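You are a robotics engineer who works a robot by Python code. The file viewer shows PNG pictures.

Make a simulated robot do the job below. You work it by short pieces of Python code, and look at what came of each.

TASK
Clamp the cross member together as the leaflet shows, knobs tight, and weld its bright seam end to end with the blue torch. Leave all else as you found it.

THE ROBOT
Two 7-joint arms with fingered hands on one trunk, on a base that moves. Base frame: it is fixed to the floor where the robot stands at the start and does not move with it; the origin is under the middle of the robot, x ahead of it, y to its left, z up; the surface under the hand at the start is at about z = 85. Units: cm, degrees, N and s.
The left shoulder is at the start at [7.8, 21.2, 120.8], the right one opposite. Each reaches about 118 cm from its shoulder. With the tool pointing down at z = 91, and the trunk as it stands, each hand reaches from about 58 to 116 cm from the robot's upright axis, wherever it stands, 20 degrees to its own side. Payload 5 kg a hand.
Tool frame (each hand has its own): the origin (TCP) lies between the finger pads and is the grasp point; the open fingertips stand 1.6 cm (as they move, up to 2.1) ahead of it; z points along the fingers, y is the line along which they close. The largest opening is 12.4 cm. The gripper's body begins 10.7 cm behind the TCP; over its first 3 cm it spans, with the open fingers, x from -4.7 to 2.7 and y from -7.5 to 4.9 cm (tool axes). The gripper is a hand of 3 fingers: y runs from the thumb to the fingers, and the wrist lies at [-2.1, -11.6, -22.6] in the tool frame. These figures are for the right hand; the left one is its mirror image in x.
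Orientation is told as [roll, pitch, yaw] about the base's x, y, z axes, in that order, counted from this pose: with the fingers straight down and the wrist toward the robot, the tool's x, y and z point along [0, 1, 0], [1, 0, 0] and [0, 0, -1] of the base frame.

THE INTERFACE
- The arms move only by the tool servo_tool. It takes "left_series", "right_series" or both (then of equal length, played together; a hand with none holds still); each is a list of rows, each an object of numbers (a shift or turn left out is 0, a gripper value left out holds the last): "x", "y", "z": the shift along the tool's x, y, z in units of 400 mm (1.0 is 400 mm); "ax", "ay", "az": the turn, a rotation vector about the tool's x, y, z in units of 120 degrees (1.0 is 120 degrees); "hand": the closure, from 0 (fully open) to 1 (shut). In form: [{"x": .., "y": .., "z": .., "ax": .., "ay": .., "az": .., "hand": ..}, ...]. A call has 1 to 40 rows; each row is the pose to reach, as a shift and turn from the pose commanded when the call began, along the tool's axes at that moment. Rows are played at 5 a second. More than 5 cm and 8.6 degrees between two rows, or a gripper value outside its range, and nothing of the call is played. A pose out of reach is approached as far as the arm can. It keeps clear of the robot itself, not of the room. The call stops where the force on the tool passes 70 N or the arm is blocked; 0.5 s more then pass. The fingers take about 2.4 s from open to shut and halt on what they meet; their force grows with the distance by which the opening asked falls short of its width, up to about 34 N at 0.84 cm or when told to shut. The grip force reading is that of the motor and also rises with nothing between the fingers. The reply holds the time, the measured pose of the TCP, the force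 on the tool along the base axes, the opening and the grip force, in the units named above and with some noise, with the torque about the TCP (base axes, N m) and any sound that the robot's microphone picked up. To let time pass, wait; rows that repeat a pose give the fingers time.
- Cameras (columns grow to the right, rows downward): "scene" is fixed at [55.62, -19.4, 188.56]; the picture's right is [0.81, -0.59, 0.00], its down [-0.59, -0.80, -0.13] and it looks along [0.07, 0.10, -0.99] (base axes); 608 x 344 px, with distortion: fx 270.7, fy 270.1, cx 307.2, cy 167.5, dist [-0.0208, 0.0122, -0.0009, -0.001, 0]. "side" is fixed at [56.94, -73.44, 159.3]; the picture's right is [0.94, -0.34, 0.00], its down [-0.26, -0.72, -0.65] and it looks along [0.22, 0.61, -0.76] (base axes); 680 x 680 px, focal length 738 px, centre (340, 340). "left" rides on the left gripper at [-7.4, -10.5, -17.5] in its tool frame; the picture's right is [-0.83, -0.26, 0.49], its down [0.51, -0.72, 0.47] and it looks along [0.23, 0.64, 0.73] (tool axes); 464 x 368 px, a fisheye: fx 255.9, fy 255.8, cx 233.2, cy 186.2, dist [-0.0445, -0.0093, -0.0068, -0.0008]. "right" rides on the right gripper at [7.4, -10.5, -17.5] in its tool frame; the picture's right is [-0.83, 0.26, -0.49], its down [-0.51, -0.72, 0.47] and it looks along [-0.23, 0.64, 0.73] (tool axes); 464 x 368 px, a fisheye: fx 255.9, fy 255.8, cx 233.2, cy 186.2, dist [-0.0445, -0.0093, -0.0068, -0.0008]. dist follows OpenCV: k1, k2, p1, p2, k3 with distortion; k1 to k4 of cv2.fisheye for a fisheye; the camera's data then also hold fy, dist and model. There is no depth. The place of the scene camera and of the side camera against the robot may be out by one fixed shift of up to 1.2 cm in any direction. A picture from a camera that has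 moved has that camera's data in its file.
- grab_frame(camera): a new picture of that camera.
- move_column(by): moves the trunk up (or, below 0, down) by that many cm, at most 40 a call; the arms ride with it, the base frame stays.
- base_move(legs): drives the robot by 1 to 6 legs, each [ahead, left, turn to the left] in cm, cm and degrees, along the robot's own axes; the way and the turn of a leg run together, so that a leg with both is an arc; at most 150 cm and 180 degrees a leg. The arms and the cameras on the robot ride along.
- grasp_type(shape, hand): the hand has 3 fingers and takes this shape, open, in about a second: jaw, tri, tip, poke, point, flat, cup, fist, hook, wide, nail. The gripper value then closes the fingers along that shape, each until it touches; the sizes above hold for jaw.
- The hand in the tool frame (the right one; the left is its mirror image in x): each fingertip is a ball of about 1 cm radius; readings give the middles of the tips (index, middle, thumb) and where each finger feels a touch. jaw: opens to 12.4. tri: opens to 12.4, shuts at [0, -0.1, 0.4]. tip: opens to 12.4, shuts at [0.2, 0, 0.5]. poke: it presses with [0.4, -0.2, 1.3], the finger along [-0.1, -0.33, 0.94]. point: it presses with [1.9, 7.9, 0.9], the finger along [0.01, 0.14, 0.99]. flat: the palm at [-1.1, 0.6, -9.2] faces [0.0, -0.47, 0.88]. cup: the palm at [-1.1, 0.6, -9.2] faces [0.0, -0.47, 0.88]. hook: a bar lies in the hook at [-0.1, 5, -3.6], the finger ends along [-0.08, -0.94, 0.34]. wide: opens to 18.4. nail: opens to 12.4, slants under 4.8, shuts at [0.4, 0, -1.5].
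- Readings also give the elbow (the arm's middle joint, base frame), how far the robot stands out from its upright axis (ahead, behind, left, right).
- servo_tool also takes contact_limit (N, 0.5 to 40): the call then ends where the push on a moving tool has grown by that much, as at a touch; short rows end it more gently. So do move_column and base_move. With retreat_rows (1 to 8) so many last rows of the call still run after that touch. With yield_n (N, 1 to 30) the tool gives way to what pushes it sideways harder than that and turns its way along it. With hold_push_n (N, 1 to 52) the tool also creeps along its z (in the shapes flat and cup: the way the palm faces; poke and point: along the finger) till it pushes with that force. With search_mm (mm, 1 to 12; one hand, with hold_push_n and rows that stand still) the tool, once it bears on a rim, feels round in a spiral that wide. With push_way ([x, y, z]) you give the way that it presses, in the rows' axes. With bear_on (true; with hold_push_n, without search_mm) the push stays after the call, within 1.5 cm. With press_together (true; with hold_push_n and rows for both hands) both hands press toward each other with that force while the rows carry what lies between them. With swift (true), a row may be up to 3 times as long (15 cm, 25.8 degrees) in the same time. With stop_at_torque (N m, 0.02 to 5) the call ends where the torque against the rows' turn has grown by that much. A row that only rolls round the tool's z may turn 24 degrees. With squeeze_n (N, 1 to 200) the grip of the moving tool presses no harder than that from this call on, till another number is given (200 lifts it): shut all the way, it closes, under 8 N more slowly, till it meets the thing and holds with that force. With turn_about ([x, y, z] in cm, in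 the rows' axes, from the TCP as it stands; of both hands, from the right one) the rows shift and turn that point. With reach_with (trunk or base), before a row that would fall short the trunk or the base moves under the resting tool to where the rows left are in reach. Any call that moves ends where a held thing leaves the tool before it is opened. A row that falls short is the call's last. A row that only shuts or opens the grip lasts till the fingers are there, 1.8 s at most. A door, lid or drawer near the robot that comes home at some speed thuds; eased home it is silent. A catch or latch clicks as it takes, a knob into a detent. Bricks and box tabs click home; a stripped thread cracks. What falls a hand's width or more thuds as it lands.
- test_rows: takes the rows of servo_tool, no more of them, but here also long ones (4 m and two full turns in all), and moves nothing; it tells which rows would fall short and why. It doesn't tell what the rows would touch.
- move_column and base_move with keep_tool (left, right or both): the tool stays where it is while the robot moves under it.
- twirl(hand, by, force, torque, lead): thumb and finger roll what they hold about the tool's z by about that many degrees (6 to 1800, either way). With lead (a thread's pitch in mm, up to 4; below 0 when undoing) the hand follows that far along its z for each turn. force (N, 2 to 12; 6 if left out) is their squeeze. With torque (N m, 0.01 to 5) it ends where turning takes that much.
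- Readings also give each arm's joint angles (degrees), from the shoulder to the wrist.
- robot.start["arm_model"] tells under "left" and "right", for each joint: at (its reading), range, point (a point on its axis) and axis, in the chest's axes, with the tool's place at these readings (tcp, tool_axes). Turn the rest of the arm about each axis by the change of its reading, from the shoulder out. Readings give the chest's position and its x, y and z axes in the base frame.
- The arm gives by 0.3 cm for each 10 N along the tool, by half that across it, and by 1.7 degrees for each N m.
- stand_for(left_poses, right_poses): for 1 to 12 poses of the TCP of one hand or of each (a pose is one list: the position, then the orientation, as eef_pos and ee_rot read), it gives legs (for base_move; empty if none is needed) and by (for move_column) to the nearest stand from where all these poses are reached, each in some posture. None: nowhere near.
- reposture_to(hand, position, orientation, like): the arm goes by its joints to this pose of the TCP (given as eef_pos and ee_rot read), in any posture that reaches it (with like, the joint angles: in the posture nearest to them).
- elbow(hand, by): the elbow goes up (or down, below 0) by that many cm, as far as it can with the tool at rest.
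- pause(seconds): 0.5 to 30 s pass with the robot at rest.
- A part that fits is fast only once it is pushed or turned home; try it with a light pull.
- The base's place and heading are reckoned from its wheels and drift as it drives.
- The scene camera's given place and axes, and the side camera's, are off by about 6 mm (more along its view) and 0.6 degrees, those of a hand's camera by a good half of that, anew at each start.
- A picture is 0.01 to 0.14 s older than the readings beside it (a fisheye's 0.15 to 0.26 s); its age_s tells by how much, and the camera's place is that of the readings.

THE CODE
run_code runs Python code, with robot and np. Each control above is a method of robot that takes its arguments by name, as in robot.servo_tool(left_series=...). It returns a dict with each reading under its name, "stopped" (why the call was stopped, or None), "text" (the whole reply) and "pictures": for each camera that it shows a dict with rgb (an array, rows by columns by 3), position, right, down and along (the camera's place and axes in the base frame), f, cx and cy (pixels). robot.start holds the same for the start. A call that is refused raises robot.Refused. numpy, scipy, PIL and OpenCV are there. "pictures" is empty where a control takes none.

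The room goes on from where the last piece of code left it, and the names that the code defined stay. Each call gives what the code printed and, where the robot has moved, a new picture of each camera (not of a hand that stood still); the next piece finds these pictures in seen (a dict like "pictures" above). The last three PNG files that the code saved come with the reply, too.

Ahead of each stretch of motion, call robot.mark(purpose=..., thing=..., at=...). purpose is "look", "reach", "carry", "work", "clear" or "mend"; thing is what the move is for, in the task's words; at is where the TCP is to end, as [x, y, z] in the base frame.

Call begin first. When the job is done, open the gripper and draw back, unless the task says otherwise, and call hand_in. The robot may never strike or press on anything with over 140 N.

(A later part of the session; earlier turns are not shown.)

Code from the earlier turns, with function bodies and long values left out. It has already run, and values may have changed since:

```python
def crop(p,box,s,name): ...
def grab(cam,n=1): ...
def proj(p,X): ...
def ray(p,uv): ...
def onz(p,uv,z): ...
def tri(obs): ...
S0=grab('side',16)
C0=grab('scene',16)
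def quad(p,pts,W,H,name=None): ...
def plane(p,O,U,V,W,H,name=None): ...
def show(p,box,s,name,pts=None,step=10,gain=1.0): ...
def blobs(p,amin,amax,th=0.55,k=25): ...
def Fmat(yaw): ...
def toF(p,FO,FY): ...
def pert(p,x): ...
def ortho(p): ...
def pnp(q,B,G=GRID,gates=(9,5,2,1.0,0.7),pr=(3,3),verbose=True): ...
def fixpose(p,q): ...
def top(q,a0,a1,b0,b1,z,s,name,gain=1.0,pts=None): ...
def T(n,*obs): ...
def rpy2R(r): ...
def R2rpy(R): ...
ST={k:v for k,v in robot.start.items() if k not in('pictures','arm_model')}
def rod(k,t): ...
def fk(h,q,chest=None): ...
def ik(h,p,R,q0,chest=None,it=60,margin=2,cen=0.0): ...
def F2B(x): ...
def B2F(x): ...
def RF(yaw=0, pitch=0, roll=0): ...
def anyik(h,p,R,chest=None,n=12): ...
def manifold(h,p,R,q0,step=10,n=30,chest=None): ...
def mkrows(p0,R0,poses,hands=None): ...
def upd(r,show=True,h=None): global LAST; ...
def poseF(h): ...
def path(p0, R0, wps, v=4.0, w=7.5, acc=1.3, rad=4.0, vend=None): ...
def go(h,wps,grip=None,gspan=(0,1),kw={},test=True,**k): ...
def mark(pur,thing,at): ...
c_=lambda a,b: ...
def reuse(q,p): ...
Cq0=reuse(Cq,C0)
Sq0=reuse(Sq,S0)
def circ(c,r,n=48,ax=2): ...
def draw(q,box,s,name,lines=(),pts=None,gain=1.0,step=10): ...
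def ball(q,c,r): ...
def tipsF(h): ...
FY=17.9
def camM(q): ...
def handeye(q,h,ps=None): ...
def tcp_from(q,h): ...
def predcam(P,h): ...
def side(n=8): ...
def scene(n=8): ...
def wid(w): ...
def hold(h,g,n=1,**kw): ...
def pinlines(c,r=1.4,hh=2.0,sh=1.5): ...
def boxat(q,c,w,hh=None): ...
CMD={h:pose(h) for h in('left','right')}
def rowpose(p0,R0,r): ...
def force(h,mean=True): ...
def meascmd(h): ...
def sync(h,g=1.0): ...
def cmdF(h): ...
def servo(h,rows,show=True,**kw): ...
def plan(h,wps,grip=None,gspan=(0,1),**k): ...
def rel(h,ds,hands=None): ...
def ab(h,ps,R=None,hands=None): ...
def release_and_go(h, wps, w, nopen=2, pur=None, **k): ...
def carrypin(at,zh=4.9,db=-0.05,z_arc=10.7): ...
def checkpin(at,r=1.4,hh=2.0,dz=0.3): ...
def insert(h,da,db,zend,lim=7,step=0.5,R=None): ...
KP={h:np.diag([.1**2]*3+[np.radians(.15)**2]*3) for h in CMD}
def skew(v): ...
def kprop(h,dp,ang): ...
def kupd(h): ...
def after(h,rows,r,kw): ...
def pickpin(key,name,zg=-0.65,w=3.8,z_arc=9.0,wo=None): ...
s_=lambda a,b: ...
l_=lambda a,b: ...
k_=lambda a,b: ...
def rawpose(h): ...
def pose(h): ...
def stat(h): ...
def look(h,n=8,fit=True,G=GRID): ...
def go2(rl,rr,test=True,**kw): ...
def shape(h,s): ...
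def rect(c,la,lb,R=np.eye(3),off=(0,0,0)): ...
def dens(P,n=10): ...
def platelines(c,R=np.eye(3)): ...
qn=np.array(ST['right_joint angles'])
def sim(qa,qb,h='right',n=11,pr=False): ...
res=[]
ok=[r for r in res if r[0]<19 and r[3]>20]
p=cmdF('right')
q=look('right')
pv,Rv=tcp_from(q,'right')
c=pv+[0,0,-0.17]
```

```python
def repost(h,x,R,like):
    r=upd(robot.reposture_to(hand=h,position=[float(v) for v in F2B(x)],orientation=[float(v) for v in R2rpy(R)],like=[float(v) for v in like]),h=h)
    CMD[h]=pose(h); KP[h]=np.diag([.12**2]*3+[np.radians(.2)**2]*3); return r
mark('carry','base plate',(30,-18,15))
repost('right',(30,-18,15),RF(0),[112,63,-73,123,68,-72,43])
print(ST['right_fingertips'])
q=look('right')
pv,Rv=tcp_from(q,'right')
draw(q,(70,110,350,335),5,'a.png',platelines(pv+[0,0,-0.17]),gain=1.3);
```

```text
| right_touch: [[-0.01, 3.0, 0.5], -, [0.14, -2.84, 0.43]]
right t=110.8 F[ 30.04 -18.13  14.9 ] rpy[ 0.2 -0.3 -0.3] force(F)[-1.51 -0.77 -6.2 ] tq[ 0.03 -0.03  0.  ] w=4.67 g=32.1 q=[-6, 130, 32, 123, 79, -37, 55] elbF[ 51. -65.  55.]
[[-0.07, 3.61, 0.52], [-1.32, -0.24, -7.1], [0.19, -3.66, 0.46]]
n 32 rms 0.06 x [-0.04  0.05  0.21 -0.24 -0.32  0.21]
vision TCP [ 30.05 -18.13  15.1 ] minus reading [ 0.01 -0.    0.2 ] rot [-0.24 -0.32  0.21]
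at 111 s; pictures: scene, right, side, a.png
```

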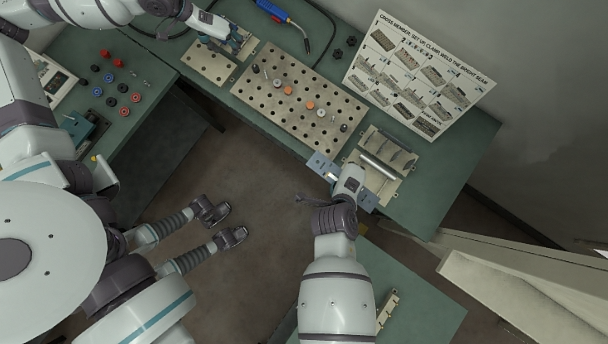

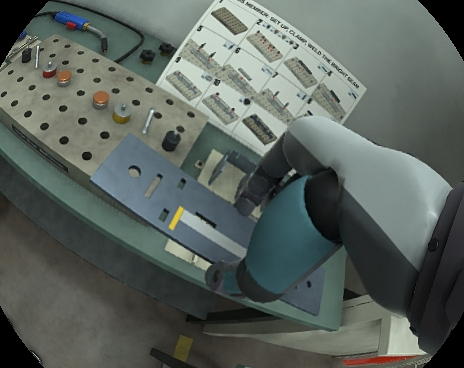

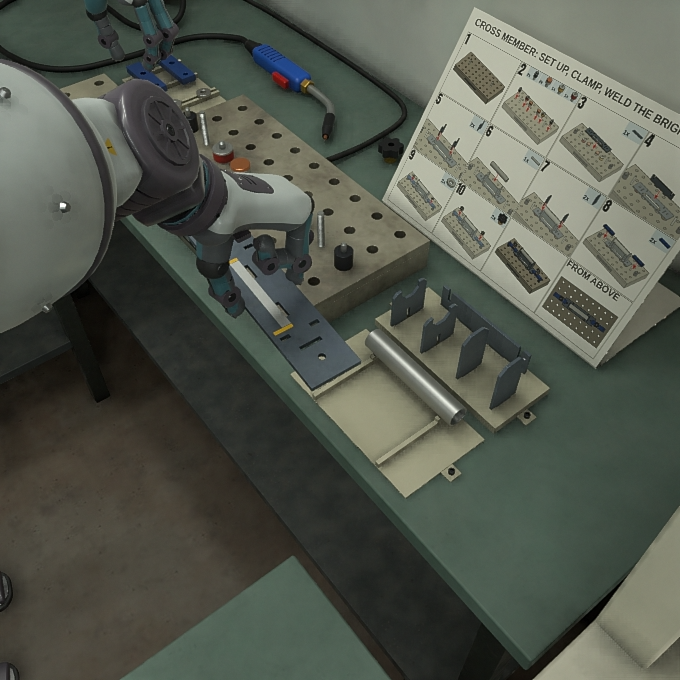

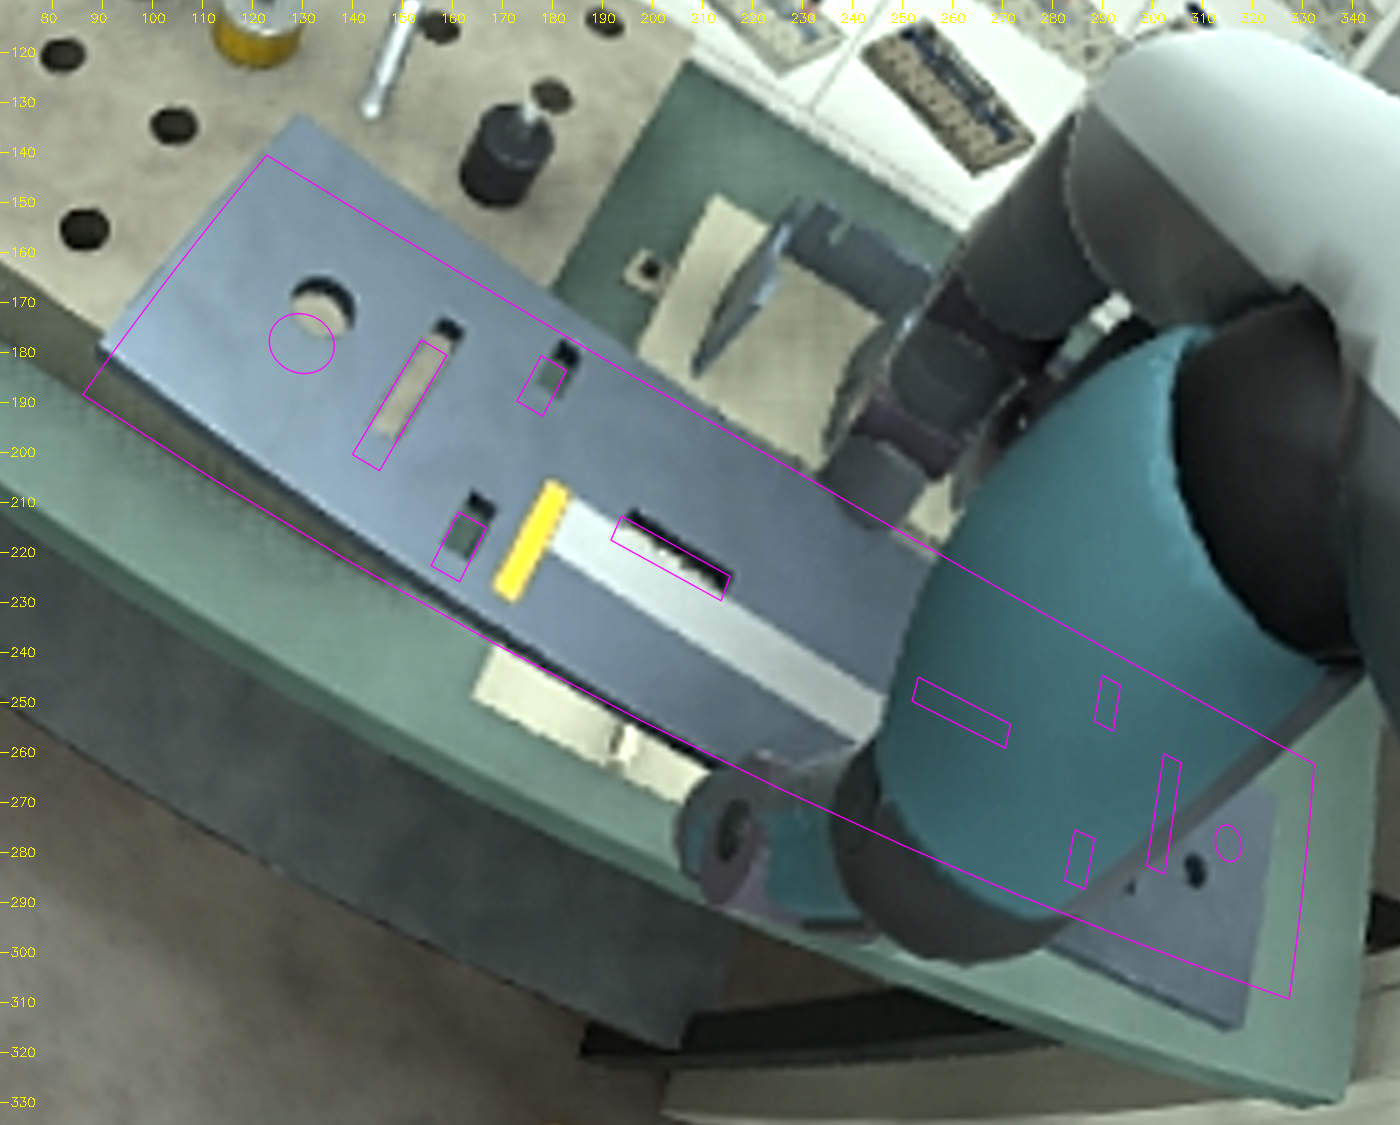

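```python
print(LAST['text'][-900:])
qn=np.array(ST['right_joint angles'])
res=[]
for A in [None,(36,-22,14),(42,-24,14)]:
    if A is None: qa=qn;A=(30,-18,15)
    else: qa,e=ik('right',F2B(A),RF(0),qn)
    for B in [(30,-18,20),(20,-15,18),(20,-15,22),(10,-10,18),(10,-10,22),(10,-18,20),(0,-6,18),(0,-6,24),(0,-15,20)]:
        qb0,e=ik('right',F2B(B),RF(0),[125,25,-100,100,60,-65,75])
        for qb in manifold('right',F2B(B),RF(0),qb0,step=18):
            o=sim(qa,qb); d=np.array(B)-A; t=np.clip((o[:,:3]-A)@d/(d@d),0,1); dev=np.linalg.norm(o[:,:3]-A-t[:,None]*d,axis=1).max()
            res.append((dev,o[:,3].max(),min(A[2],B[2])-o[:,2].min(),o[-1,7],A,B,qa,qb))
for A in [(30,-18,15),(36,-22,14),(42,-24,14)]:
    ok=[r for r in res if r[3]>15 and r[4]==A]
    ok.sort(key=lambda r:r[0]+r[1]*.3+2*r[2])
    for r in ok[:9]: print(np.round(r[:4],1),r[4],r[5],r[6].round(0),r[7].round(0))
```

```text
e: 0.0
left_shape: tri
left_fingertips: [[-1.2, 2.96, 0.44], [1.16, 2.87, 0.5], [0.03, -2.99, 0.31]]
left_joint angles: [131.3, 83.3, -100.4, 115.4, 95.8, -54.1, -6.0]
left_elbow: [16.91, 68.3, 121.83]
right_eef_pos: [68.02, -21.6, 104.9]
right_ee_rot: [0.2, -0.3, 17.6]
right_wrist_force: [-1.2, 1.2, -6.2]
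right_ft_torque: [-0.02, -0.04, 0.0]
right_gripper_width: 4.67
right_grasp_force: 32.1
right_shape: tip
right_fingertips: [[-0.07, 3.61, 0.52], [-1.32, -0.24, -7.1], [0.19, -3.66, 0.46]]
right_touch: [[-0.01, 3.0, 0.5], -, [0.14, -2.84, 0.43]]
right_joint angles: [-6.4, 130.3, 31.8, 122.8, 79.2, -36.9, 55.3]
right_elbow: [29.44, -56.39, 145.11]
trunk travel left (down, up): [-40.1, 16.2]
robot x, y, heading: [0.26, -0.07, -0.3]
stands out: [74.2, 27.0, 76.3, 66.1]
chest position: [6.15, -0.0, 121.77]
chest axes: [[0.8698, 0.0001, -0.4934], [0.0, 1.0, 0.0001], [0.4934, -0.0001, 0.8698]]
[25.5  8.5  0.1 22.3] (30, -18, 15) (30, -18, 20) [ -6. 130.  32. 123.  79. -37.  55.] [ 97.  57. -47. 121.  68. -88.  37.]
[25.8  6.8  0.5 17.2] (30, -18, 15) (30, -18, 20) [ -6. 130.  32. 123.  79. -37.  55.] [ 89.  51. -35. 121.  64. -96.  34.]
[25.8 10.5  0.1 27. ] (30, -18, 15) (30, -18, 20) [ -6. 130.  32. 123.  79. -37.  55.] [107.  60. -59. 121.  71. -82.  40.]
[26.2 12.8  0.1 31.1] (30, -18, 15) (30, -18, 20) [ -6. 130.  32. 123.  79. -37.  55.] [118.  63. -72. 121.  74. -76.  42.]
[26.7 15.4  0.1 34.9] (30, -18, 15) (30, -18, 20) [ -6. 130.  32. 123.  79. -37.  55.] [129.  64. -85. 121.  76. -71.  43.]
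[25.  18.   0.8 31.7] (30, -18, 15) (20, -15, 22) [ -6. 130.  32. 123.  79. -37.  55.] [119.  50. -71. 121.  70. -83.  52.]
[24.8 20.9  0.5 36.7] (30, -18, 15) (20, -15, 22) [ -6. 130.  32. 123.  79. -37.  55.] [129.  52. -83. 121.  73. -77.  54.]
[25.2 15.4  1.2 26.4] (30, -18, 15) (20, -15, 22) [ -6. 130.  32. 123.  79. -37.  55.] [109.  47. -59. 121.  67. -91.  49.]
[24.5 24.4  0.4 41.7] (30, -18, 15) (20, -15, 22) [ -6. 130.  32. 123.  79. -37.  55.] [140.  52. -96. 121.  76. -70.  56.]
[16.8  8.7  0.2 22.3] (36, -22, 14) (30, -18, 20) [ -1. 121.  26. 124.  81. -38.  44.] [ 97.  57. -47. 121.  68. -88.  37.]
[16.8 10.5  0.1 27. ] (36, -22, 14) (30, -18, 20) [ -1. 121.  26. 124.  81. -38.  44.] [107.  60. -59. 121.  71. -82.  40.]
[17.   7.1  0.5 17.2] (36, -22, 14) (30, -18, 20) [ -1. 121.  26. 124.  81. -38.  44.] [ 89.  51. -35. 121.  64. -96.  34.]
[16.9 12.5  0.1 31.1] (36, -22, 14) (30, -18, 20) [ -1. 121.  26. 124.  81. -38.  44.] [118.  63. -72. 121.  74. -76.  42.]
[16.9 14.8  0.3 34.9] (36, -22, 14) (30, -18, 20) [ -1. 121.  26. 124.  81. -38.  44.] [129.  64. -85. 121.  76. -71.  43.]
[15.6 17.6  1.  31.7] (36, -22, 14) (20, -15, 22) [ -1. 121.  26. 124.  81. -38.  44.] [119.  50. -71. 121.  70. -83.  52.]
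[15.5 20.6  0.8 36.7] (36, -22, 14) (20, -15, 22) [ -1. 121.  26. 124.  81. -38.  44.] [129.  52. -83. 121.  73. -77.  54.]
[15.7 15.2  1.5 26.4] (36, -22, 14) (20, -15, 22) [ -1. 121.  26. 124.  81. -38.  44.] [109.  47. -59. 121.  67. -91.  49.]
[16.9 17.6  0.6 38.7] (36, -22, 14) (30, -18, 20) [ -1. 121.  26. 124.  81. -38.  44.] [140.  64. -98. 121.  78. -66.  44.]
[10.4  9.   1.2 22.3] (42, -24, 14) (30, -18, 20) [  4. 114.  21. 121.  87. -40.  32.] [ 97.  57. -47. 121.  68. -88.  37.]
[10.4 10.6  1.  27. ] (42, -24, 14) (30, -18, 20) [  4. 114.  21. 121.  87. -40.  32.] [107.  60. -59. 121.  71. -82.  40.]
[10.6  7.5  1.6 17.2] (42, -24, 14) (30, -18, 20) [  4. 114.  21. 121.  87. -40.  32.] [ 89.  51. -35. 121.  64. -96.  34.]
[10.5 12.5  1.  31.1] (42, -24, 14) (30, -18, 20) [  4. 114.  21. 121.  87. -40.  32.] [118.  63. -72. 121.  74. -76.  42.]
[10.6 14.8  1.2 34.9] (42, -24, 14) (30, -18, 20) [  4. 114.  21. 121.  87. -40.  32.] [129.  64. -85. 121.  76. -71.  43.]
[10.6 17.3  1.5 38.7] (42, -24, 14) (30, -18, 20) [  4. 114.  21. 121.  87. -40.  32.] [140.  64. -98. 121.  78. -66.  44.]
[ 9.3 20.4  1.9 36.7] (42, -24, 14) (20, -15, 22) [  4. 114.  21. 121.  87. -40.  32.] [129.  52. -83. 121.  73. -77.  54.]
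[ 9.6 17.8  2.2 31.7] (42, -24, 14) (20, -15, 22) [  4. 114.  21. 121.  87. -40.  32.] [119.  50. -71. 121.  70. -83.  52.]
[ 8.9 23.4  1.8 41.7] (42, -24, 14) (20, -15, 22) [  4. 114.  21. 121.  87. -40.  32.] [140.  52. -96. 121.  76. -70.  56.]
at 111 s; pictures: none, as the robot has not moved
```

```python
res=[]
Bs=[(14,-10,20),(10,-10,20),(10,-6,20),(14,-4,20),(20,-2,20),(6,-10,20),(10,-10,25),(14,-6,25),(20,-6,25),(25,-4,25)]
for B in Bs:
    q1,e1=ik('right',F2B(B),RF(0),[-20,145,25,110,90,-30,50],margin=0,it=150); print(B,'flipped-branch err',round(e1,2),q1.round(0))
for A in [(42,-24,19),(42,-28,19),(46,-26,19)]:
    qa,e=ik('right',F2B(A),RF(0),qn)
    for B in Bs:
        qb0,e=ik('right',F2B(B),RF(0),[125,25,-100,100,60,-65,75])
        best=[]
        for qb in manifold('right',F2B(B),RF(0),qb0,step=18):
            o=sim(qa,qb); d=np.array(B)-A; t=np.clip((o[:,:3]-A)@d/(d@d),0,1); dev=np.linalg.norm(o[:,:3]-A-t[:,None]*d,axis=1).max()
            if 22<o[-1,7]<45: best.append((dev,o[:,3].max(),min(A[2],B[2])-o[:,2].min(),o[-1,7],qb))
        for b in best[::2]: print(A,B,np.round(b[:4],1),b[4].round(0))
```

```text
(14, -10, 20) flipped-branch err 0.0 [-16. 147.  50. 116.  83. -45.  67.]
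(10, -10, 20) flipped-branch err 0.02 [-23. 147.  60. 116.  79. -53.  71.]
(10, -6, 20) flipped-branch err 0.0 [-32. 147.  69. 110.  78. -59.  66.]
(14, -4, 20) flipped-branch err 0.0 [-27. 147.  61. 107.  82. -52.  61.]
(20, -2, 20) flipped-branch err 0.03 [-22. 147.  52. 102.  89. -44.  52.]
(6, -10, 20) flipped-branch err 0.03 [-35. 147.  76. 116.  74. -66.  72.]
(10, -10, 25) flipped-branch err 0.01 [-19. 147.  62. 114.  86. -55.  66.]
(14, -6, 25) flipped-branch err 0.0 [-19. 147.  59. 108.  89. -51.  58.]
(20, -6, 25) flipped-branch err 0.02 [-12. 147.  46. 107.  97. -42.  50.]
(25, -4, 25) flipped-branch err 0.0 [-11. 147.  41. 102. 103. -39.  41.]
(42, -24, 19) (14, -10, 20) [ 9.6 27.5  6.8 42. ] [137.  42. -96. 116.  73. -70.  61.]
(42, -24, 19) (14, -10, 20) [10.9 21.1  7.9 30.5] [117.  41. -72. 116.  65. -85.  55.]
(42, -24, 19) (10, -10, 20) [ 9.3 29.5  7.  42.5] [137.  38. -95. 116.  72. -71.  65.]
(42, -24, 19) (10, -10, 20) [10.8 22.8  8.5 30.4] [117.  37. -72. 116.  64. -87.  59.]
(42, -24, 19) (10, -6, 20) [10.2 30.5  7.9 42.3] [136.  35. -96. 110.  72. -70.  62.]
(42, -24, 19) (10, -6, 20) [11.8 23.5  9.4 30.2] [117.  34. -72. 110.  63. -85.  56.]
(42, -24, 19) (14, -4, 20) [11.1 29.4  8.2 41.8] [136.  37. -96. 107.  73. -67.  57.]
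(42, -24, 19) (14, -4, 20) [12.6 22.4  9.4 30.2] [117.  36. -73. 107.  64. -83.  51.]
(42, -24, 19) (20, -2, 20) [12.5 27.7  8.5 41.1] [136.  41. -97. 102.  76. -65.  49.]
(42, -24, 19) (20, -2, 20) [13.6 20.9  9.2 30.2] [117.  39. -72. 102.  66. -79.  44.]
(42, -24, 19) (6, -10, 20) [ 9.2 31.4  7.1 43. ] [137.  34. -95. 116.  71. -73.  69.]
(42, -24, 19) (6, -10, 20) [10.8 24.6  9.2 30.4] [118.  32. -72. 116.  62. -89.  62.]
(42, -24, 19) (10, -10, 25) [ 9.1 30.4  4.5 44.8] [140.  38. -93. 114.  77. -73.  63.]
(42, -24, 19) (10, -10, 25) [10.3 24.   6.1 33. ] [121.  36. -70. 114.  68. -89.  58.]
(42, -24, 19) (14, -6, 25) [10.2 29.6  5.4 44.1] [140.  39. -94. 108.  78. -71.  56.]
(42, -24, 19) (14, -6, 25) [11.6 23.1  6.4 32.8] [121.  37. -71. 108.  68. -86.  51.]
(42, -24, 19) (20, -6, 25) [11.1 27.2  5.2 43.3] [140.  44. -95. 107.  79. -69.  49.]
(42, -24, 19) (20, -6, 25) [12.2 20.9  5.6 32.7] [121.  42. -71. 107.  70. -83.  45.]
(42, -24, 19) (20, -6, 25) [13.3 15.5  6.9 22.1] [104.  34. -47. 107.  59. -98.  38.]
(42, -24, 19) (25, -4, 25) [12.5 25.9  5.7 42.5] [139.  45. -96. 102.  81. -67.  42.]
(42, -24, 19) (25, -4, 25) [13.5 19.7  5.6 32.5] [120.  44. -70. 102.  71. -81.  39.]
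(42, -24, 19) (25, -4, 25) [14.7 14.4  6.4 22.4] [104.  36. -47. 102.  60. -95.  32.]
(42, -28, 19) (14, -10, 20) [ 6.5 25.9  5.9 42. ] [137.  42. -96. 116.  73. -70.  61.]
(42, -28, 19) (14, -10, 20) [ 7.7 19.9  7.  30.5] [117.  41. -72. 116.  65. -85.  55.]
(42, -28, 19) (10, -10, 20) [ 6.7 27.7  6.  42.5] [137.  38. -95. 116.  72. -71.  65.]
(42, -28, 19) (10, -10, 20) [ 8.2 21.5  7.6 30.4] [117.  37. -72. 116.  64. -87.  59.]
(42, -28, 19) (10, -6, 20) [ 8.  28.8  6.8 42.3] [136.  35. -96. 110.  72. -70.  62.]
(42, -28, 19) (10, -6, 20) [ 9.6 22.3  8.3 30.2] [117.  34. -72. 110.  63. -85.  56.]
(42, -28, 19) (14, -4, 20) [ 8.6 27.8  7.2 41.8] [136.  37. -96. 107.  73. -67.  57.]
(42, -28, 19) (14, -4, 20) [10.  21.3  8.2 30.2] [117.  36. -73. 107.  64. -83.  51.]
(42, -28, 19) (20, -2, 20) [ 9.4 26.3  7.6 41.1] [136.  41. -97. 102.  76. -65.  49.]
(42, -28, 19) (20, -2, 20) [10.7 20.   8.  30.2] [117.  39. -72. 102.  66. -79.  44.]
(42, -28, 19) (6, -10, 20) [ 6.9 29.6  6.  43. ] [137.  34. -95. 116.  71. -73.  69.]
(42, -28, 19) (6, -10, 20) [ 8.7 23.2  8.2 30.4] [118.  32. -72. 116.  62. -89.  62.]
(42, -28, 19) (10, -10, 25) [ 5.8 28.5  3.9 44.8] [140.  38. -93. 114.  77. -73.  63.]
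(42, -28, 19) (10, -10, 25) [ 7.1 22.6  5.2 33. ] [121.  36. -70. 114.  68. -89.  58.]
(42, -28, 19) (14, -6, 25) [ 7.  27.9  4.5 44.1] [140.  39. -94. 108.  78. -71.  56.]
(42, -28, 19) (14, -6, 25) [ 8.3 21.8  5.6 32.8] [121.  37. -71. 108.  68. -86.  51.]
(42, -28, 19) (20, -6, 25) [ 6.9 25.6  4.4 43.3] [140.  44. -95. 107.  79. -69.  49.]
(42, -28, 19) (20, -6, 25) [ 8.  19.8  4.9 32.7] [121.  42. -71. 107.  70. -83.  45.]
(42, -28, 19) (20, -6, 25) [ 9.3 14.7  5.8 22.1] [104.  34. -47. 107.  59. -98.  38.]
(42, -28, 19) (25, -4, 25) [ 8.1 24.5  4.9 42.5] [139.  45. -96. 102.  81. -67.  42.]
(42, -28, 19) (25, -4, 25) [ 9.2 18.7  4.8 32.5] [120.  44. -70. 102.  71. -81.  39.]
(42, -28, 19) (25, -4, 25) [10.7 13.8  5.4 22.4] [104.  36. -47. 102.  60. -95.  32.]
(46, -26, 19) (14, -10, 20) [ 7.3 26.4  7.1 42. ] [137.  42. -96. 116.  73. -70.  61.]
(46, -26, 19) (14, -10, 20) [ 8.4 20.6  8.3 30.5] [117.  41. -72. 116.  65. -85.  55.]
(46, -26, 19) (10, -10, 20) [ 7.5 28.3  7.2 42.5] [137.  38. -95. 116.  72. -71.  65.]
(46, -26, 19) (10, -10, 20) [ 9.  22.2  8.9 30.4] [117.  37. -72. 116.  64. -87.  59.]
(46, -26, 19) (10, -6, 20) [ 8.7 29.4  8.2 42.3] [136.  35. -96. 110.  72. -70.  62.]
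(46, -26, 19) (10, -6, 20) [10.2 23.   9.7 30.2] [117.  34. -72. 110.  63. -85.  56.]
(46, -26, 19) (14, -4, 20) [ 9.2 28.3  8.5 41.8] [136.  37. -96. 107.  73. -67.  57.]
(46, -26, 19) (14, -4, 20) [10.4 21.9  9.6 30.2] [117.  36. -73. 107.  64. -83.  51.]
(46, -26, 19) (20, -2, 20) [ 9.8 26.7  8.9 41.1] [136.  41. -97. 102.  76. -65.  49.]
(46, -26, 19) (20, -2, 20) [10.7 20.4  9.4 30.2] [117.  39. -72. 102.  66. -79.  44.]
(46, -26, 19) (6, -10, 20) [ 7.8 30.2  7.3 43. ] [137.  34. -95. 116.  71. -73.  69.]
(46, -26, 19) (6, -10, 20) [ 9.7 23.9  9.6 30.4] [118.  32. -72. 116.  62. -89.  62.]
(46, -26, 19) (10, -10, 25) [ 6.3 29.2  5.  44.8] [140.  38. -93. 114.  77. -73.  63.]
(46, -26, 19) (10, -10, 25) [ 7.6 23.3  6.5 33. ] [121.  36. -70. 114.  68. -89.  58.]
(46, -26, 19) (14, -6, 25) [ 7.4 28.5  5.7 44.1] [140.  39. -94. 108.  78. -71.  56.]
(46, -26, 19) (14, -6, 25) [ 8.4 22.5  6.9 32.8] [121.  37. -71. 108.  68. -86.  51.]
(46, -26, 19) (20, -6, 25) [ 7.2 26.1  5.6 43.3] [140.  44. -95. 107.  79. -69.  49.]
(46, -26, 19) (20, -6, 25) [ 8.1 20.4  6.1 32.7] [121.  42. -71. 107.  70. -83.  45.]
(46, -26, 19) (20, -6, 25) [ 9.4 15.4  7.2 22.1] [104.  34. -47. 107.  59. -98.  38.]
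(46, -26, 19) (25, -4, 25) [ 8.2 25.   6.1 42.5] [139.  45. -96. 102.  81. -67.  42.]
(46, -26, 19) (25, -4, 25) [ 9.3 19.2  6.  32.5] [120.  44. -70. 102.  71. -81.  39.]
(46, -26, 19) (25, -4, 25) [10.4 14.3  6.7 22.4] [104.  36. -47. 102.  60. -95.  32.]
at 111 s; pictures: none, as the robot has not moved
```

```python
mark('mend','base plate',(34,-21,19))
go('right',[((42,-26,14),RF(0))],acc=0.7,v=3.0)
qa=np.array(ST['right_joint angles']);A=cmdF('right');B=np.array([34,-21,19.])
qb0,e=ik('right',F2B(B),RF(0),[110,65,-68,121,72,-74,36])
o=sim(qa,qb0);print(qb0.round(0));print(o.round(0))
assert o[:,2].min()>12 and o[:,3].max()<15
repost('right',B,RF(0),qb0)
print(ST['right_fingertips'])
q=look('right')
pv,Rv=tcp_from(q,'right')
draw(q,(70,110,350,335),5,'a.png',platelines(pv+[0,0,-0.17]),gain=1.3);
```

```text
| right_touch: [[0.02, 2.96, 0.52], -, [0.03, -2.85, 0.42]] | right joints allow a turn about the tool's z of: [150.0, -200.0]
right t=113.2 F[ 41.94 -26.14  14.08] rpy[-0.1  0.3  0.1] force(F)[ 0.69  0.51 -5.5 ] tq[-0.01  0.    0.01] w=4.67 g=32.7 q=[7, 111, 20, 123, 86, -43, 31] elbF[ 56. -79.  47.]
code42:9: RuntimeWarning: invalid value encountered in arccos
  out.append(np.r_[Pf,np.degrees(np.arccos(-Qf[2,2])),Pf[2]-12.5*abs(Qf[2,0]),B2F(pts[3]),B2F(pts[5])])
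[112.  68. -66. 123.  75. -75.  37.]
[[ 42. -26.  14.  nan  14.  56. -79.  47.  44. -37.  37.]
 [ 46. -28.  15.   0.  15.  57. -83.  44.  47. -40.  37.]
 [ 48. -30.  15.   2.  15.  57. -86.  41.  49. -42.  37.]
 [ 49. -31.  15.   4.  14.  57. -87.  38.  50. -43.  37.]
 [ 49. -31.  14.   6.  13.  57. -87.  34.  50. -44.  36.]
 [ 47. -30.  14.   8.  12.  58. -86.  31.  50. -43.  36.]
 [ 45. -29.  14.   9.  12.  58. -84.  29.  48. -41.  36.]
 [ 43. -27.  14.   9.  12.  59. -81.  27.  46. -39.  36.]
 [ 40. -25.  15.   7.  14.  59. -77.  26.  43. -37.  37.]
 [ 37. -23.  17.   4.  16.  59. -73.  27.  40. -35.  39.]
 [ 34. -21.  19.  nan  19.  59. -69.  29.  36. -33.  42.]]
Traceback (most recent call last):
  File "code48", line 7, in <module>
    assert o[:,2].min()>12 and o[:,3].max()<15
           ^^^^^^^^^^^^^^^^^^^^^^^^^^^^^^^^^^^
AssertionError
at 113 s; pictures: scene, right, side
```

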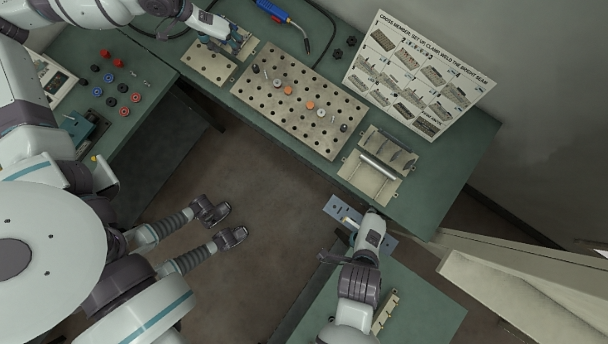

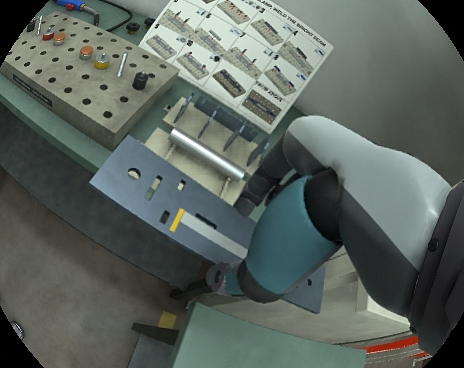

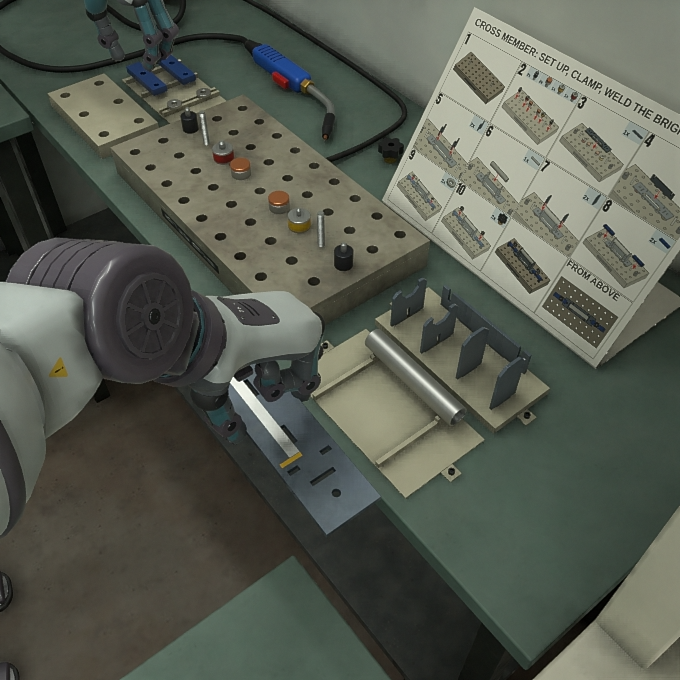

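```python
repost('right',B,RF(0),qb0)
print(ST['right_fingertips'])
q=look('right')
pv,Rv=tcp_from(q,'right')
draw(q,(70,110,350,335),5,'a.png',platelines(pv+[0,0,-0.17]),gain=1.3);
```

```text
Traceback (most recent call last):
  File "code49", line 2, in <module>
    repost('right',B,RF(0),qb0)
    ~~~~~~^^^^^^^^^^^^^^^^^^^^^
  File "code45", line 3, in repost
    r=upd(robot.reposture_to(hand=h,position=[float(v) for v in F2B(x)],orientation=[float(v) for v in R2rpy(R)],like=[float(v) for v in like]),h=h)
          ~~~~~~~~~~~~~~~~~~^^^^^^^^^^^^^^^^^^^^^^^^^^^^^^^^^^^^^^^^^^^^^^^^^^^^^^^^^^^^^^^^^^^^^^^^^^^^^^^^^^^^^^^^^^^^^^^^^^^^^^^^^^^^^^^^^^^
Refused: it found no way there; nothing moved
at 113 s; pictures: scene, side
```

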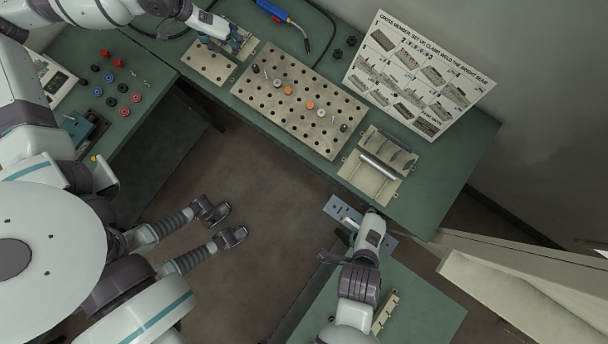

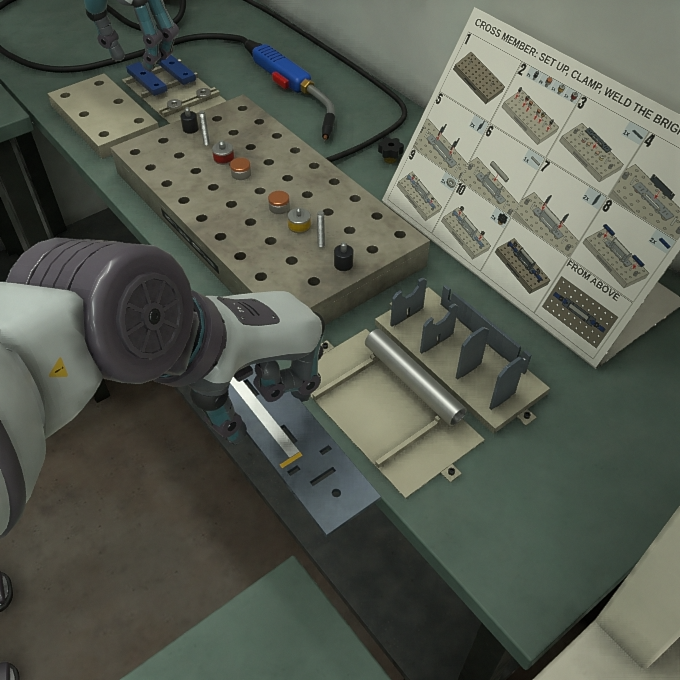

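```python
def testpath(h,wps,**k):
    p0,R0=CMD[h]
    ps=path(p0,R0,[(F2B(a),b) for a,b in wps],**k)
    if len(ps)>40: ps=[ps[int(round(i))] for i in np.linspace(0,len(ps)-1,40)]
    t=robot.test_rows(**{h+'_series':mkrows(p0,R0,ps)})
    return t['text'].split('\n')[0][:230]
for via in [[(48,-32,10)],[(50,-38,8)],[(50,-40,14)],[(54,-34,4)],[(46,-42,4)],[(52,-44,6)],[(52,-40,14),(48,-36,2)],[(40,-40,2)],[(50,-46,14),(45,-40,0)]]:
    print(via,testpath('right',[(v,RF(0)) for v in via]+[((30,-18,10),RF(0)),((0,0,8),RF(0))]))
qa=np.array(ST['right_joint angles'])
for A in [(46,-31,14),(46,-34,14),(44,-36,14),(48,-36,14),(40,-38,14)]:
    q1,e=ik('right',F2B(A),RF(0),qa); print(A,q1.round(0))
    for q in manifold('right',F2B(A),RF(0),q1,step=25,n=14): print('    ',q.round(0),B2F(fk('right',q)[2][3]).round(0))
```

```text
[(48, -32, 10)] right hand would fall short: row 17, 18, 19, 20 (row 17: joint 2 at its end (1 is at the shoulder); short by 3.2 cm and 0.0 degrees; another posture of the arm reaches the last pose; with reach_with the robot looks for a place fro
[(50, -38, 8)] every row is in reach
[(50, -40, 14)] right hand would fall short: row 20, 21, 22, 23 (row 20: joint 2 at its end (1 is at the shoulder); short by 3.4 cm and 0.0 degrees; another posture of the arm reaches the last pose; with reach_with the robot looks for a place fro
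[(54, -34, 4)] right hand would fall short: row 21, 22, 23, 24 (row 21: joint 2 at its end (1 is at the shoulder); short by 3.7 cm and 0.0 degrees; another posture of the arm reaches the last pose; with reach_with the robot looks for a place fro
[(46, -42, 4)] every row is in reach
[(52, -44, 6)] every row is in reach
[(52, -40, 14), (48, -36, 2)] every row is in reach
[(40, -40, 2)] every row is in reach
[(50, -46, 14), (45, -40, 0)] every row is in reach
(46, -31, 14) [ 23.  95.  12. 124.  84. -56.  21.]
     [ 19. 144. -17. 124. 164.  -7. -36.] [ 42. -74.  67.]
     [ 19. 142. -16. 124. 152.  -7. -25.] [ 43. -75.  67.]
     [ 20. 140. -15. 124. 134.  -9.  -8.] [ 44. -76.  66.]
     [ 22. 135. -13. 124. 117. -14.   7.] [ 46. -78.  63.]
     [ 24. 126. -10. 124. 103. -23.  18.] [ 50. -81.  58.]
     [ 28. 112.  -4. 124.  92. -37.  21.] [ 55. -85.  49.]
     [ 28. 100.   4. 124.  86. -51.  21.] [ 57. -86.  39.]
     [ 23.  95.  12. 124.  84. -56.  21.] [ 58. -86.  35.]
     [  8.  92.  29. 124.  83. -59.  20.] [ 58. -86.  33.]
     [-10.  91.  46. 124.  83. -60.  20.] [ 58. -86.  32.]
     [-27.  91.  64. 124.  83. -61.  20.] [ 58. -86.  32.]
     [-45.  91.  82. 124.  83. -61.  20.] [ 58. -85.  32.]
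     [-62.  91. 100. 124.  82. -61.  20.] [ 58. -85.  31.]
(46, -34, 14) [ 30.  76.  16. 127.  78. -76.  16.]
     [  52.   39.   20.  127.   59. -115.    1.] [ 46. -68.  -2.]
     [  48.   49.   17.  127.   66. -104.    7.] [ 50. -74.   3.]
     [ 40.  64.  14. 127.  73. -89.  13.] [ 55. -82.  12.]
     [ 30.  76.  16. 127.  78. -76.  16.] [ 57. -86.  21.]
     [ 17.  83.  25. 127.  81. -69.  18.] [ 57. -88.  26.]
     [ -1.  86.  41. 127.  82. -65.  18.] [ 57. -88.  28.]
     [-19.  87.  58. 127.  83. -63.  19.] [ 57. -88.  30.]
     [-37.  87.  76. 127.  83. -62.  19.] [ 57. -88.  30.]
     [-55.  87.  93. 127.  83. -61.  19.] [ 57. -89.  31.]
     [-66.  87. 103. 127.  84. -61.  19.] [ 57. -89.  32.]
(44, -36, 14) [ 26.  74.  22. 131.  77. -79.  18.]
     [  50.   40.   21.  131.   61. -115.    5.] [ 46. -70.  -2.]
     [  46.   47.   20.  131.   66. -107.    8.] [ 49. -74.   1.]
     [ 37.  62.  18. 131.  73. -92.  14.] [ 54. -82.  10.]
     [ 26.  74.  22. 131.  77. -79.  18.] [ 56. -87.  18.]
     [ 11.  80.  33. 131.  80. -71.  19.] [ 57. -89.  24.]
     [ -7.  83.  49. 131.  81. -67.  20.] [ 57. -90.  27.]
     [-26.  85.  65. 131.  82. -65.  21.] [ 57. -90.  29.]
     [-44.  85.  82. 131.  83. -63.  21.] [ 57. -90.  30.]
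     [-62.  85. 100. 131.  83. -61.  21.] [ 57. -90.  31.]
(48, -36, 14) [ 24.  72.  25. 126.  79. -80.  12.]
     [  50.   40.   24.  126.   61. -115.   -1.] [ 46. -70.  -1.]
     [  46.   47.   22.  126.   66. -107.    3.] [ 49. -75.   1.]
     [ 37.  61.  21. 126.  73. -92.   9.] [ 53. -82.   9.]
     [ 24.  72.  25. 126.  79. -80.  12.] [ 56. -87.  18.]
     [  8.  79.  36. 126.  82. -71.  13.] [ 56. -89.  23.]
     [-10.  82.  51. 126.  84. -67.  14.] [ 56. -90.  27.]
     [-28.  84.  68. 126.  85. -64.  14.] [ 56. -91.  29.]
     [-46.  84.  85. 126.  85. -62.  15.] [ 56. -91.  30.]
     [-65.  84. 102. 126.  86. -60.  15.] [ 56. -91.  32.]
(40, -38, 14) [ 22.  74.  26. 137.  77. -80.  23.]
     [  47.   41.   21.  137.   64. -115.   11.] [ 47. -72.  -2.]
     [  44.   49.   20.  137.   68. -107.   14.] [ 49. -76.   2.]
     [ 34.  63.  20. 137.  73. -92.  20.] [ 54. -83.  10.]
     [ 22.  74.  26. 137.  77. -80.  23.] [ 56. -88.  19.]
     [  6.  80.  38. 137.  79. -72.  25.] [ 56. -90.  24.]
     [-13.  82.  54. 137.  80. -68.  25.] [ 56. -90.  27.]
     [-31.  84.  71. 137.  80. -66.  26.] [ 56. -91.  29.]
     [-49.  84.  88. 137.  81. -64.  26.] [ 56. -91.  30.]
     [-66.  84. 104. 137.  81. -62.  27.] [ 56. -91.  32.]
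at 113 s; pictures: scene, side
```

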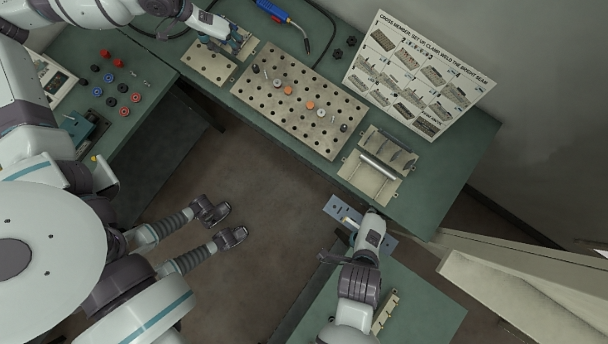

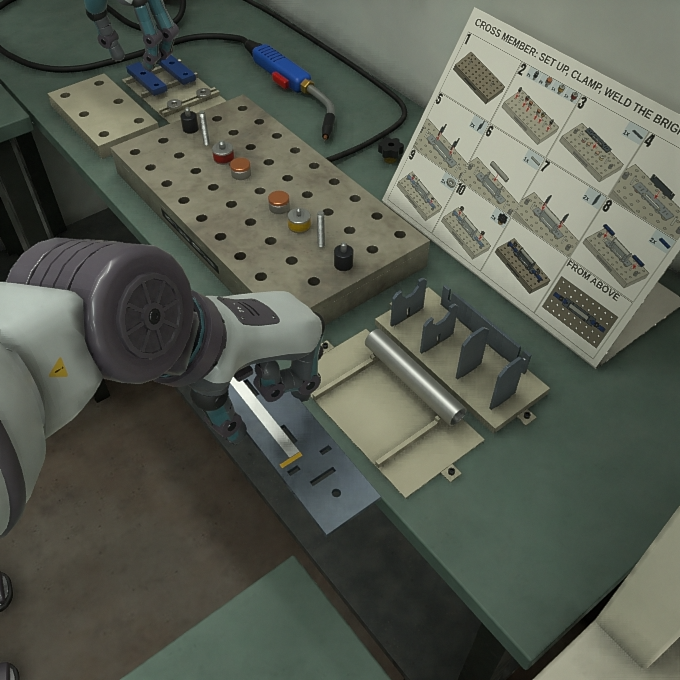

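```python
for via in [(44,-38,10),(42,-38,8),(44,-40,12),(40,-40,10),(42,-42,12),(40,-36,6),(44,-36,7),(38,-42,12),(38,-38,7)]:
    print(via,testpath('right',[(via,RF(0)),((via[0]-.1,via[1],via[2]),RF(0)),((30,-18,10),RF(0)),((0,0,8),RF(0))],v=3)[:40], '|',testpath('right',[(via,RF(0)),((via[0]-.1,via[1],via[2]),RF(0)),((28,-26,via[2]),RF(0)),((0,0,8),RF(0))],v=3)[:40])
```

```text
(44, -38, 10) every row is in reach | right hand would fall short: row 22, 23,
(42, -38, 8) right hand would fall short: row 22, 23, | every row is in reach
(44, -40, 12) right hand would fall short: row 23, 24, | right hand would fall short: row 23, 24,
(40, -40, 10) right hand would fall short: row 23, 24, | right hand would fall short: row 22, 23,
(42, -42, 12) right hand would fall short: row 24, 25, | right hand would fall short: row 24, 25,
(40, -36, 6) right hand would fall short: row 21, 22, | right hand would fall short: row 21, 22,
(44, -36, 7) right hand would fall short: row 22, 23, | right hand would fall short: row 21, 22,
(38, -42, 12) right hand would fall short: row 24, 25, | right hand would fall short: row 23, 24,
(38, -38, 7) right hand would fall short: row 22, 23, | right hand would fall short: row 21, 22,
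at 113 s; pictures: scene, side
```

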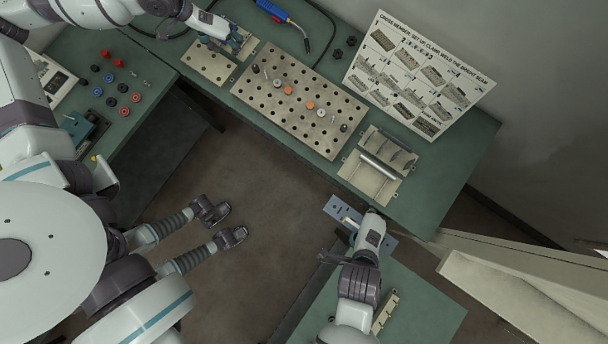

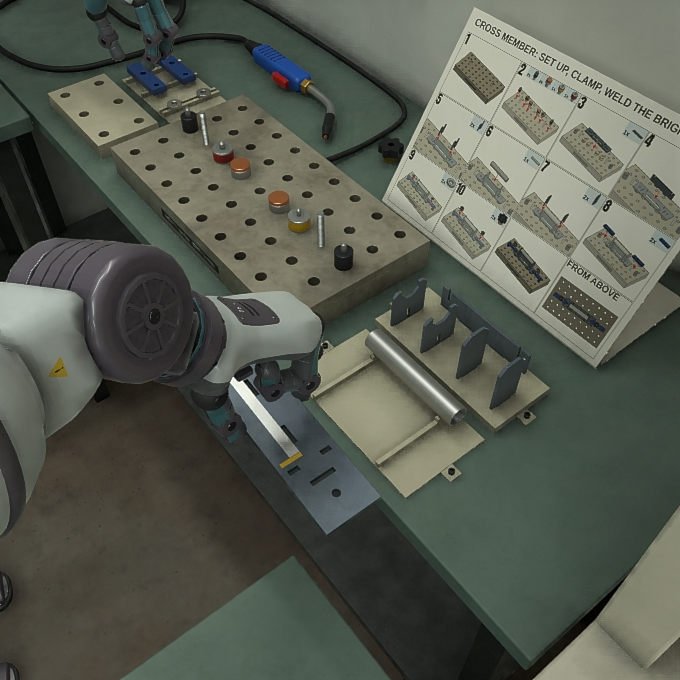

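```python
mark('mend','base plate',(44,-37,11))
go('right',[((44,-37,11),RF(0))],acc=0.6,v=2.5)
print(ST['right_fingertips'])
qa=np.array(ST['right_joint angles']);P,Q,_,_=fk('right',qa)
for q in manifold('right',P,Q,qa,step=15,n=14): print('    ',q.round(0),B2F(fk('right',q)[2][3]).round(0))
```

```text
| right_touch: [[0.06, 3.07, 0.45], -, [-0.16, -2.75, 0.4]] | right joints allow a turn about the tool's z of: [150.0, -200.0]
right t=115.4 F[ 44.1  -36.86  10.97] rpy[-0.1  0.3  0.1] force(F)[ 0.2  -1.01 -6.2 ] tq[-0.01  0.04  0.02] w=4.68 g=31.7 q=[17, 74, 26, 132, 76, -75, 17] elbF[ 55. -89.  18.]
[[-0.07, 3.61, 0.52], [-1.32, -0.24, -7.1], [-0.18, -3.6, 0.43]]
     [  46.   36.   24.  132.   58. -115.    0.] [ 44. -71.  -4.]
     [  43.   42.   22.  132.   61. -109.    4.] [ 46. -74.  -2.]
     [  38.   50.   21.  132.   66. -101.    8.] [ 49. -79.   2.]
     [ 33.  59.  20. 132.  70. -91.  12.] [ 52. -83.   7.]
     [ 26.  67.  22. 132.  73. -83.  15.] [ 54. -87.  13.]
     [ 17.  74.  26. 132.  76. -75.  17.] [ 56. -89.  18.]
     [  7.  78.  34. 132.  77. -70.  19.] [ 56. -90.  22.]
     [ -4.  81.  43. 132.  78. -66.  19.] [ 56. -90.  25.]
     [-15.  82.  52. 132.  79. -64.  20.] [ 56. -91.  27.]
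     [-26.  83.  62. 132.  79. -62.  20.] [ 56. -91.  28.]
     [-37.  84.  72. 132.  79. -61.  21.] [ 56. -91.  29.]
     [-48.  84.  83. 132.  80. -60.  21.] [ 56. -91.  30.]
     [-59.  84.  93. 132.  80. -58.  21.] [ 56. -91.  31.]
     [-66.  84.  99. 132.  80. -58.  21.] [ 56. -91.  32.]
at 115 s; pictures: scene, right, side
```

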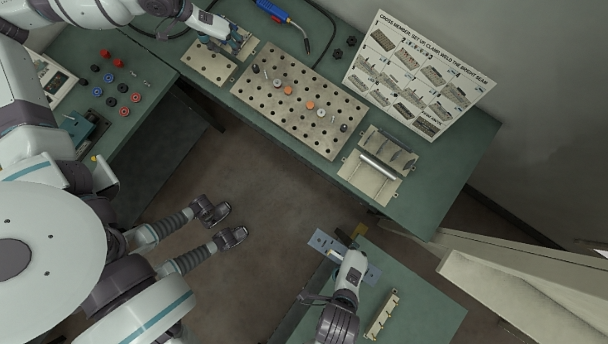

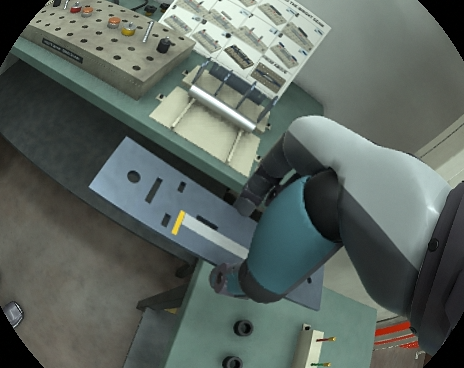

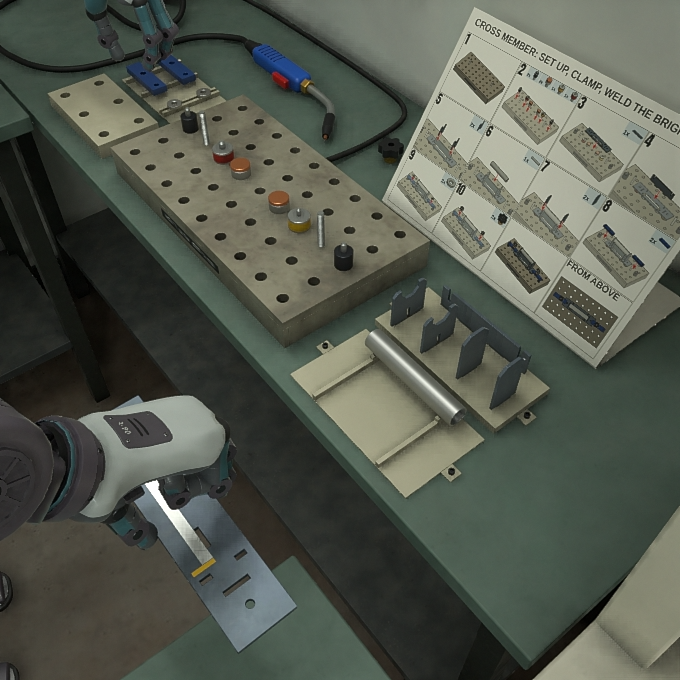

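```python
def simservo(h,q,wps,p0=None,R0=None):
    P,Q,_,_=fk(h,q)
    for p,R in path(P,Q,[(F2B(a),b) for a,b in wps],v=1.5,w=3):
        q,e=ik(h,p,R,q); yield q,e,B2F(p)
for wps in ([(30,-18,10)],[(30,-20,7)],[(36,-26,7),(25,-16,9)],[(32,-32,9),(22,-16,9)],[(44,-26,6),(25,-16,9)],[(30,-30,11),(15,-16,11)]):
    w=[(v,RF(0)) for v in wps]+[((0,0,8),RF(0))]
    o=list(simservo('right',qa,w))
    print(wps,testpath('right',w,v=3)[:40],'| mine',o[-1][0].round(0),min(B2F(fk('right',x[0])[2][3])[2] for x in o).round(0))
```

```text
[(30, -18, 10)] every row is in reach | mine [-63. 145.  94. 105.  57. -76.  70.] 21.0
[(30, -20, 7)] every row is in reach | mine [-62. 145.  93. 105.  57. -75.  70.] 20.0
[(36, -26, 7), (25, -16, 9)] every row is in reach | mine [-63. 145.  94. 105.  57. -76.  70.] 20.0
[(32, -32, 9), (22, -16, 9)] every row is in reach | mine [-63. 145.  94. 105.  57. -76.  70.] 20.0
[(44, -26, 6), (25, -16, 9)] every row is in reach | mine [-63. 145.  94. 105.  57. -76.  70.] 20.0
[(30, -30, 11), (15, -16, 11)] every row is in reach | mine [-64. 145.  95. 105.  57. -77.  70.] 20.0
at 115 s; pictures: scene, side
```

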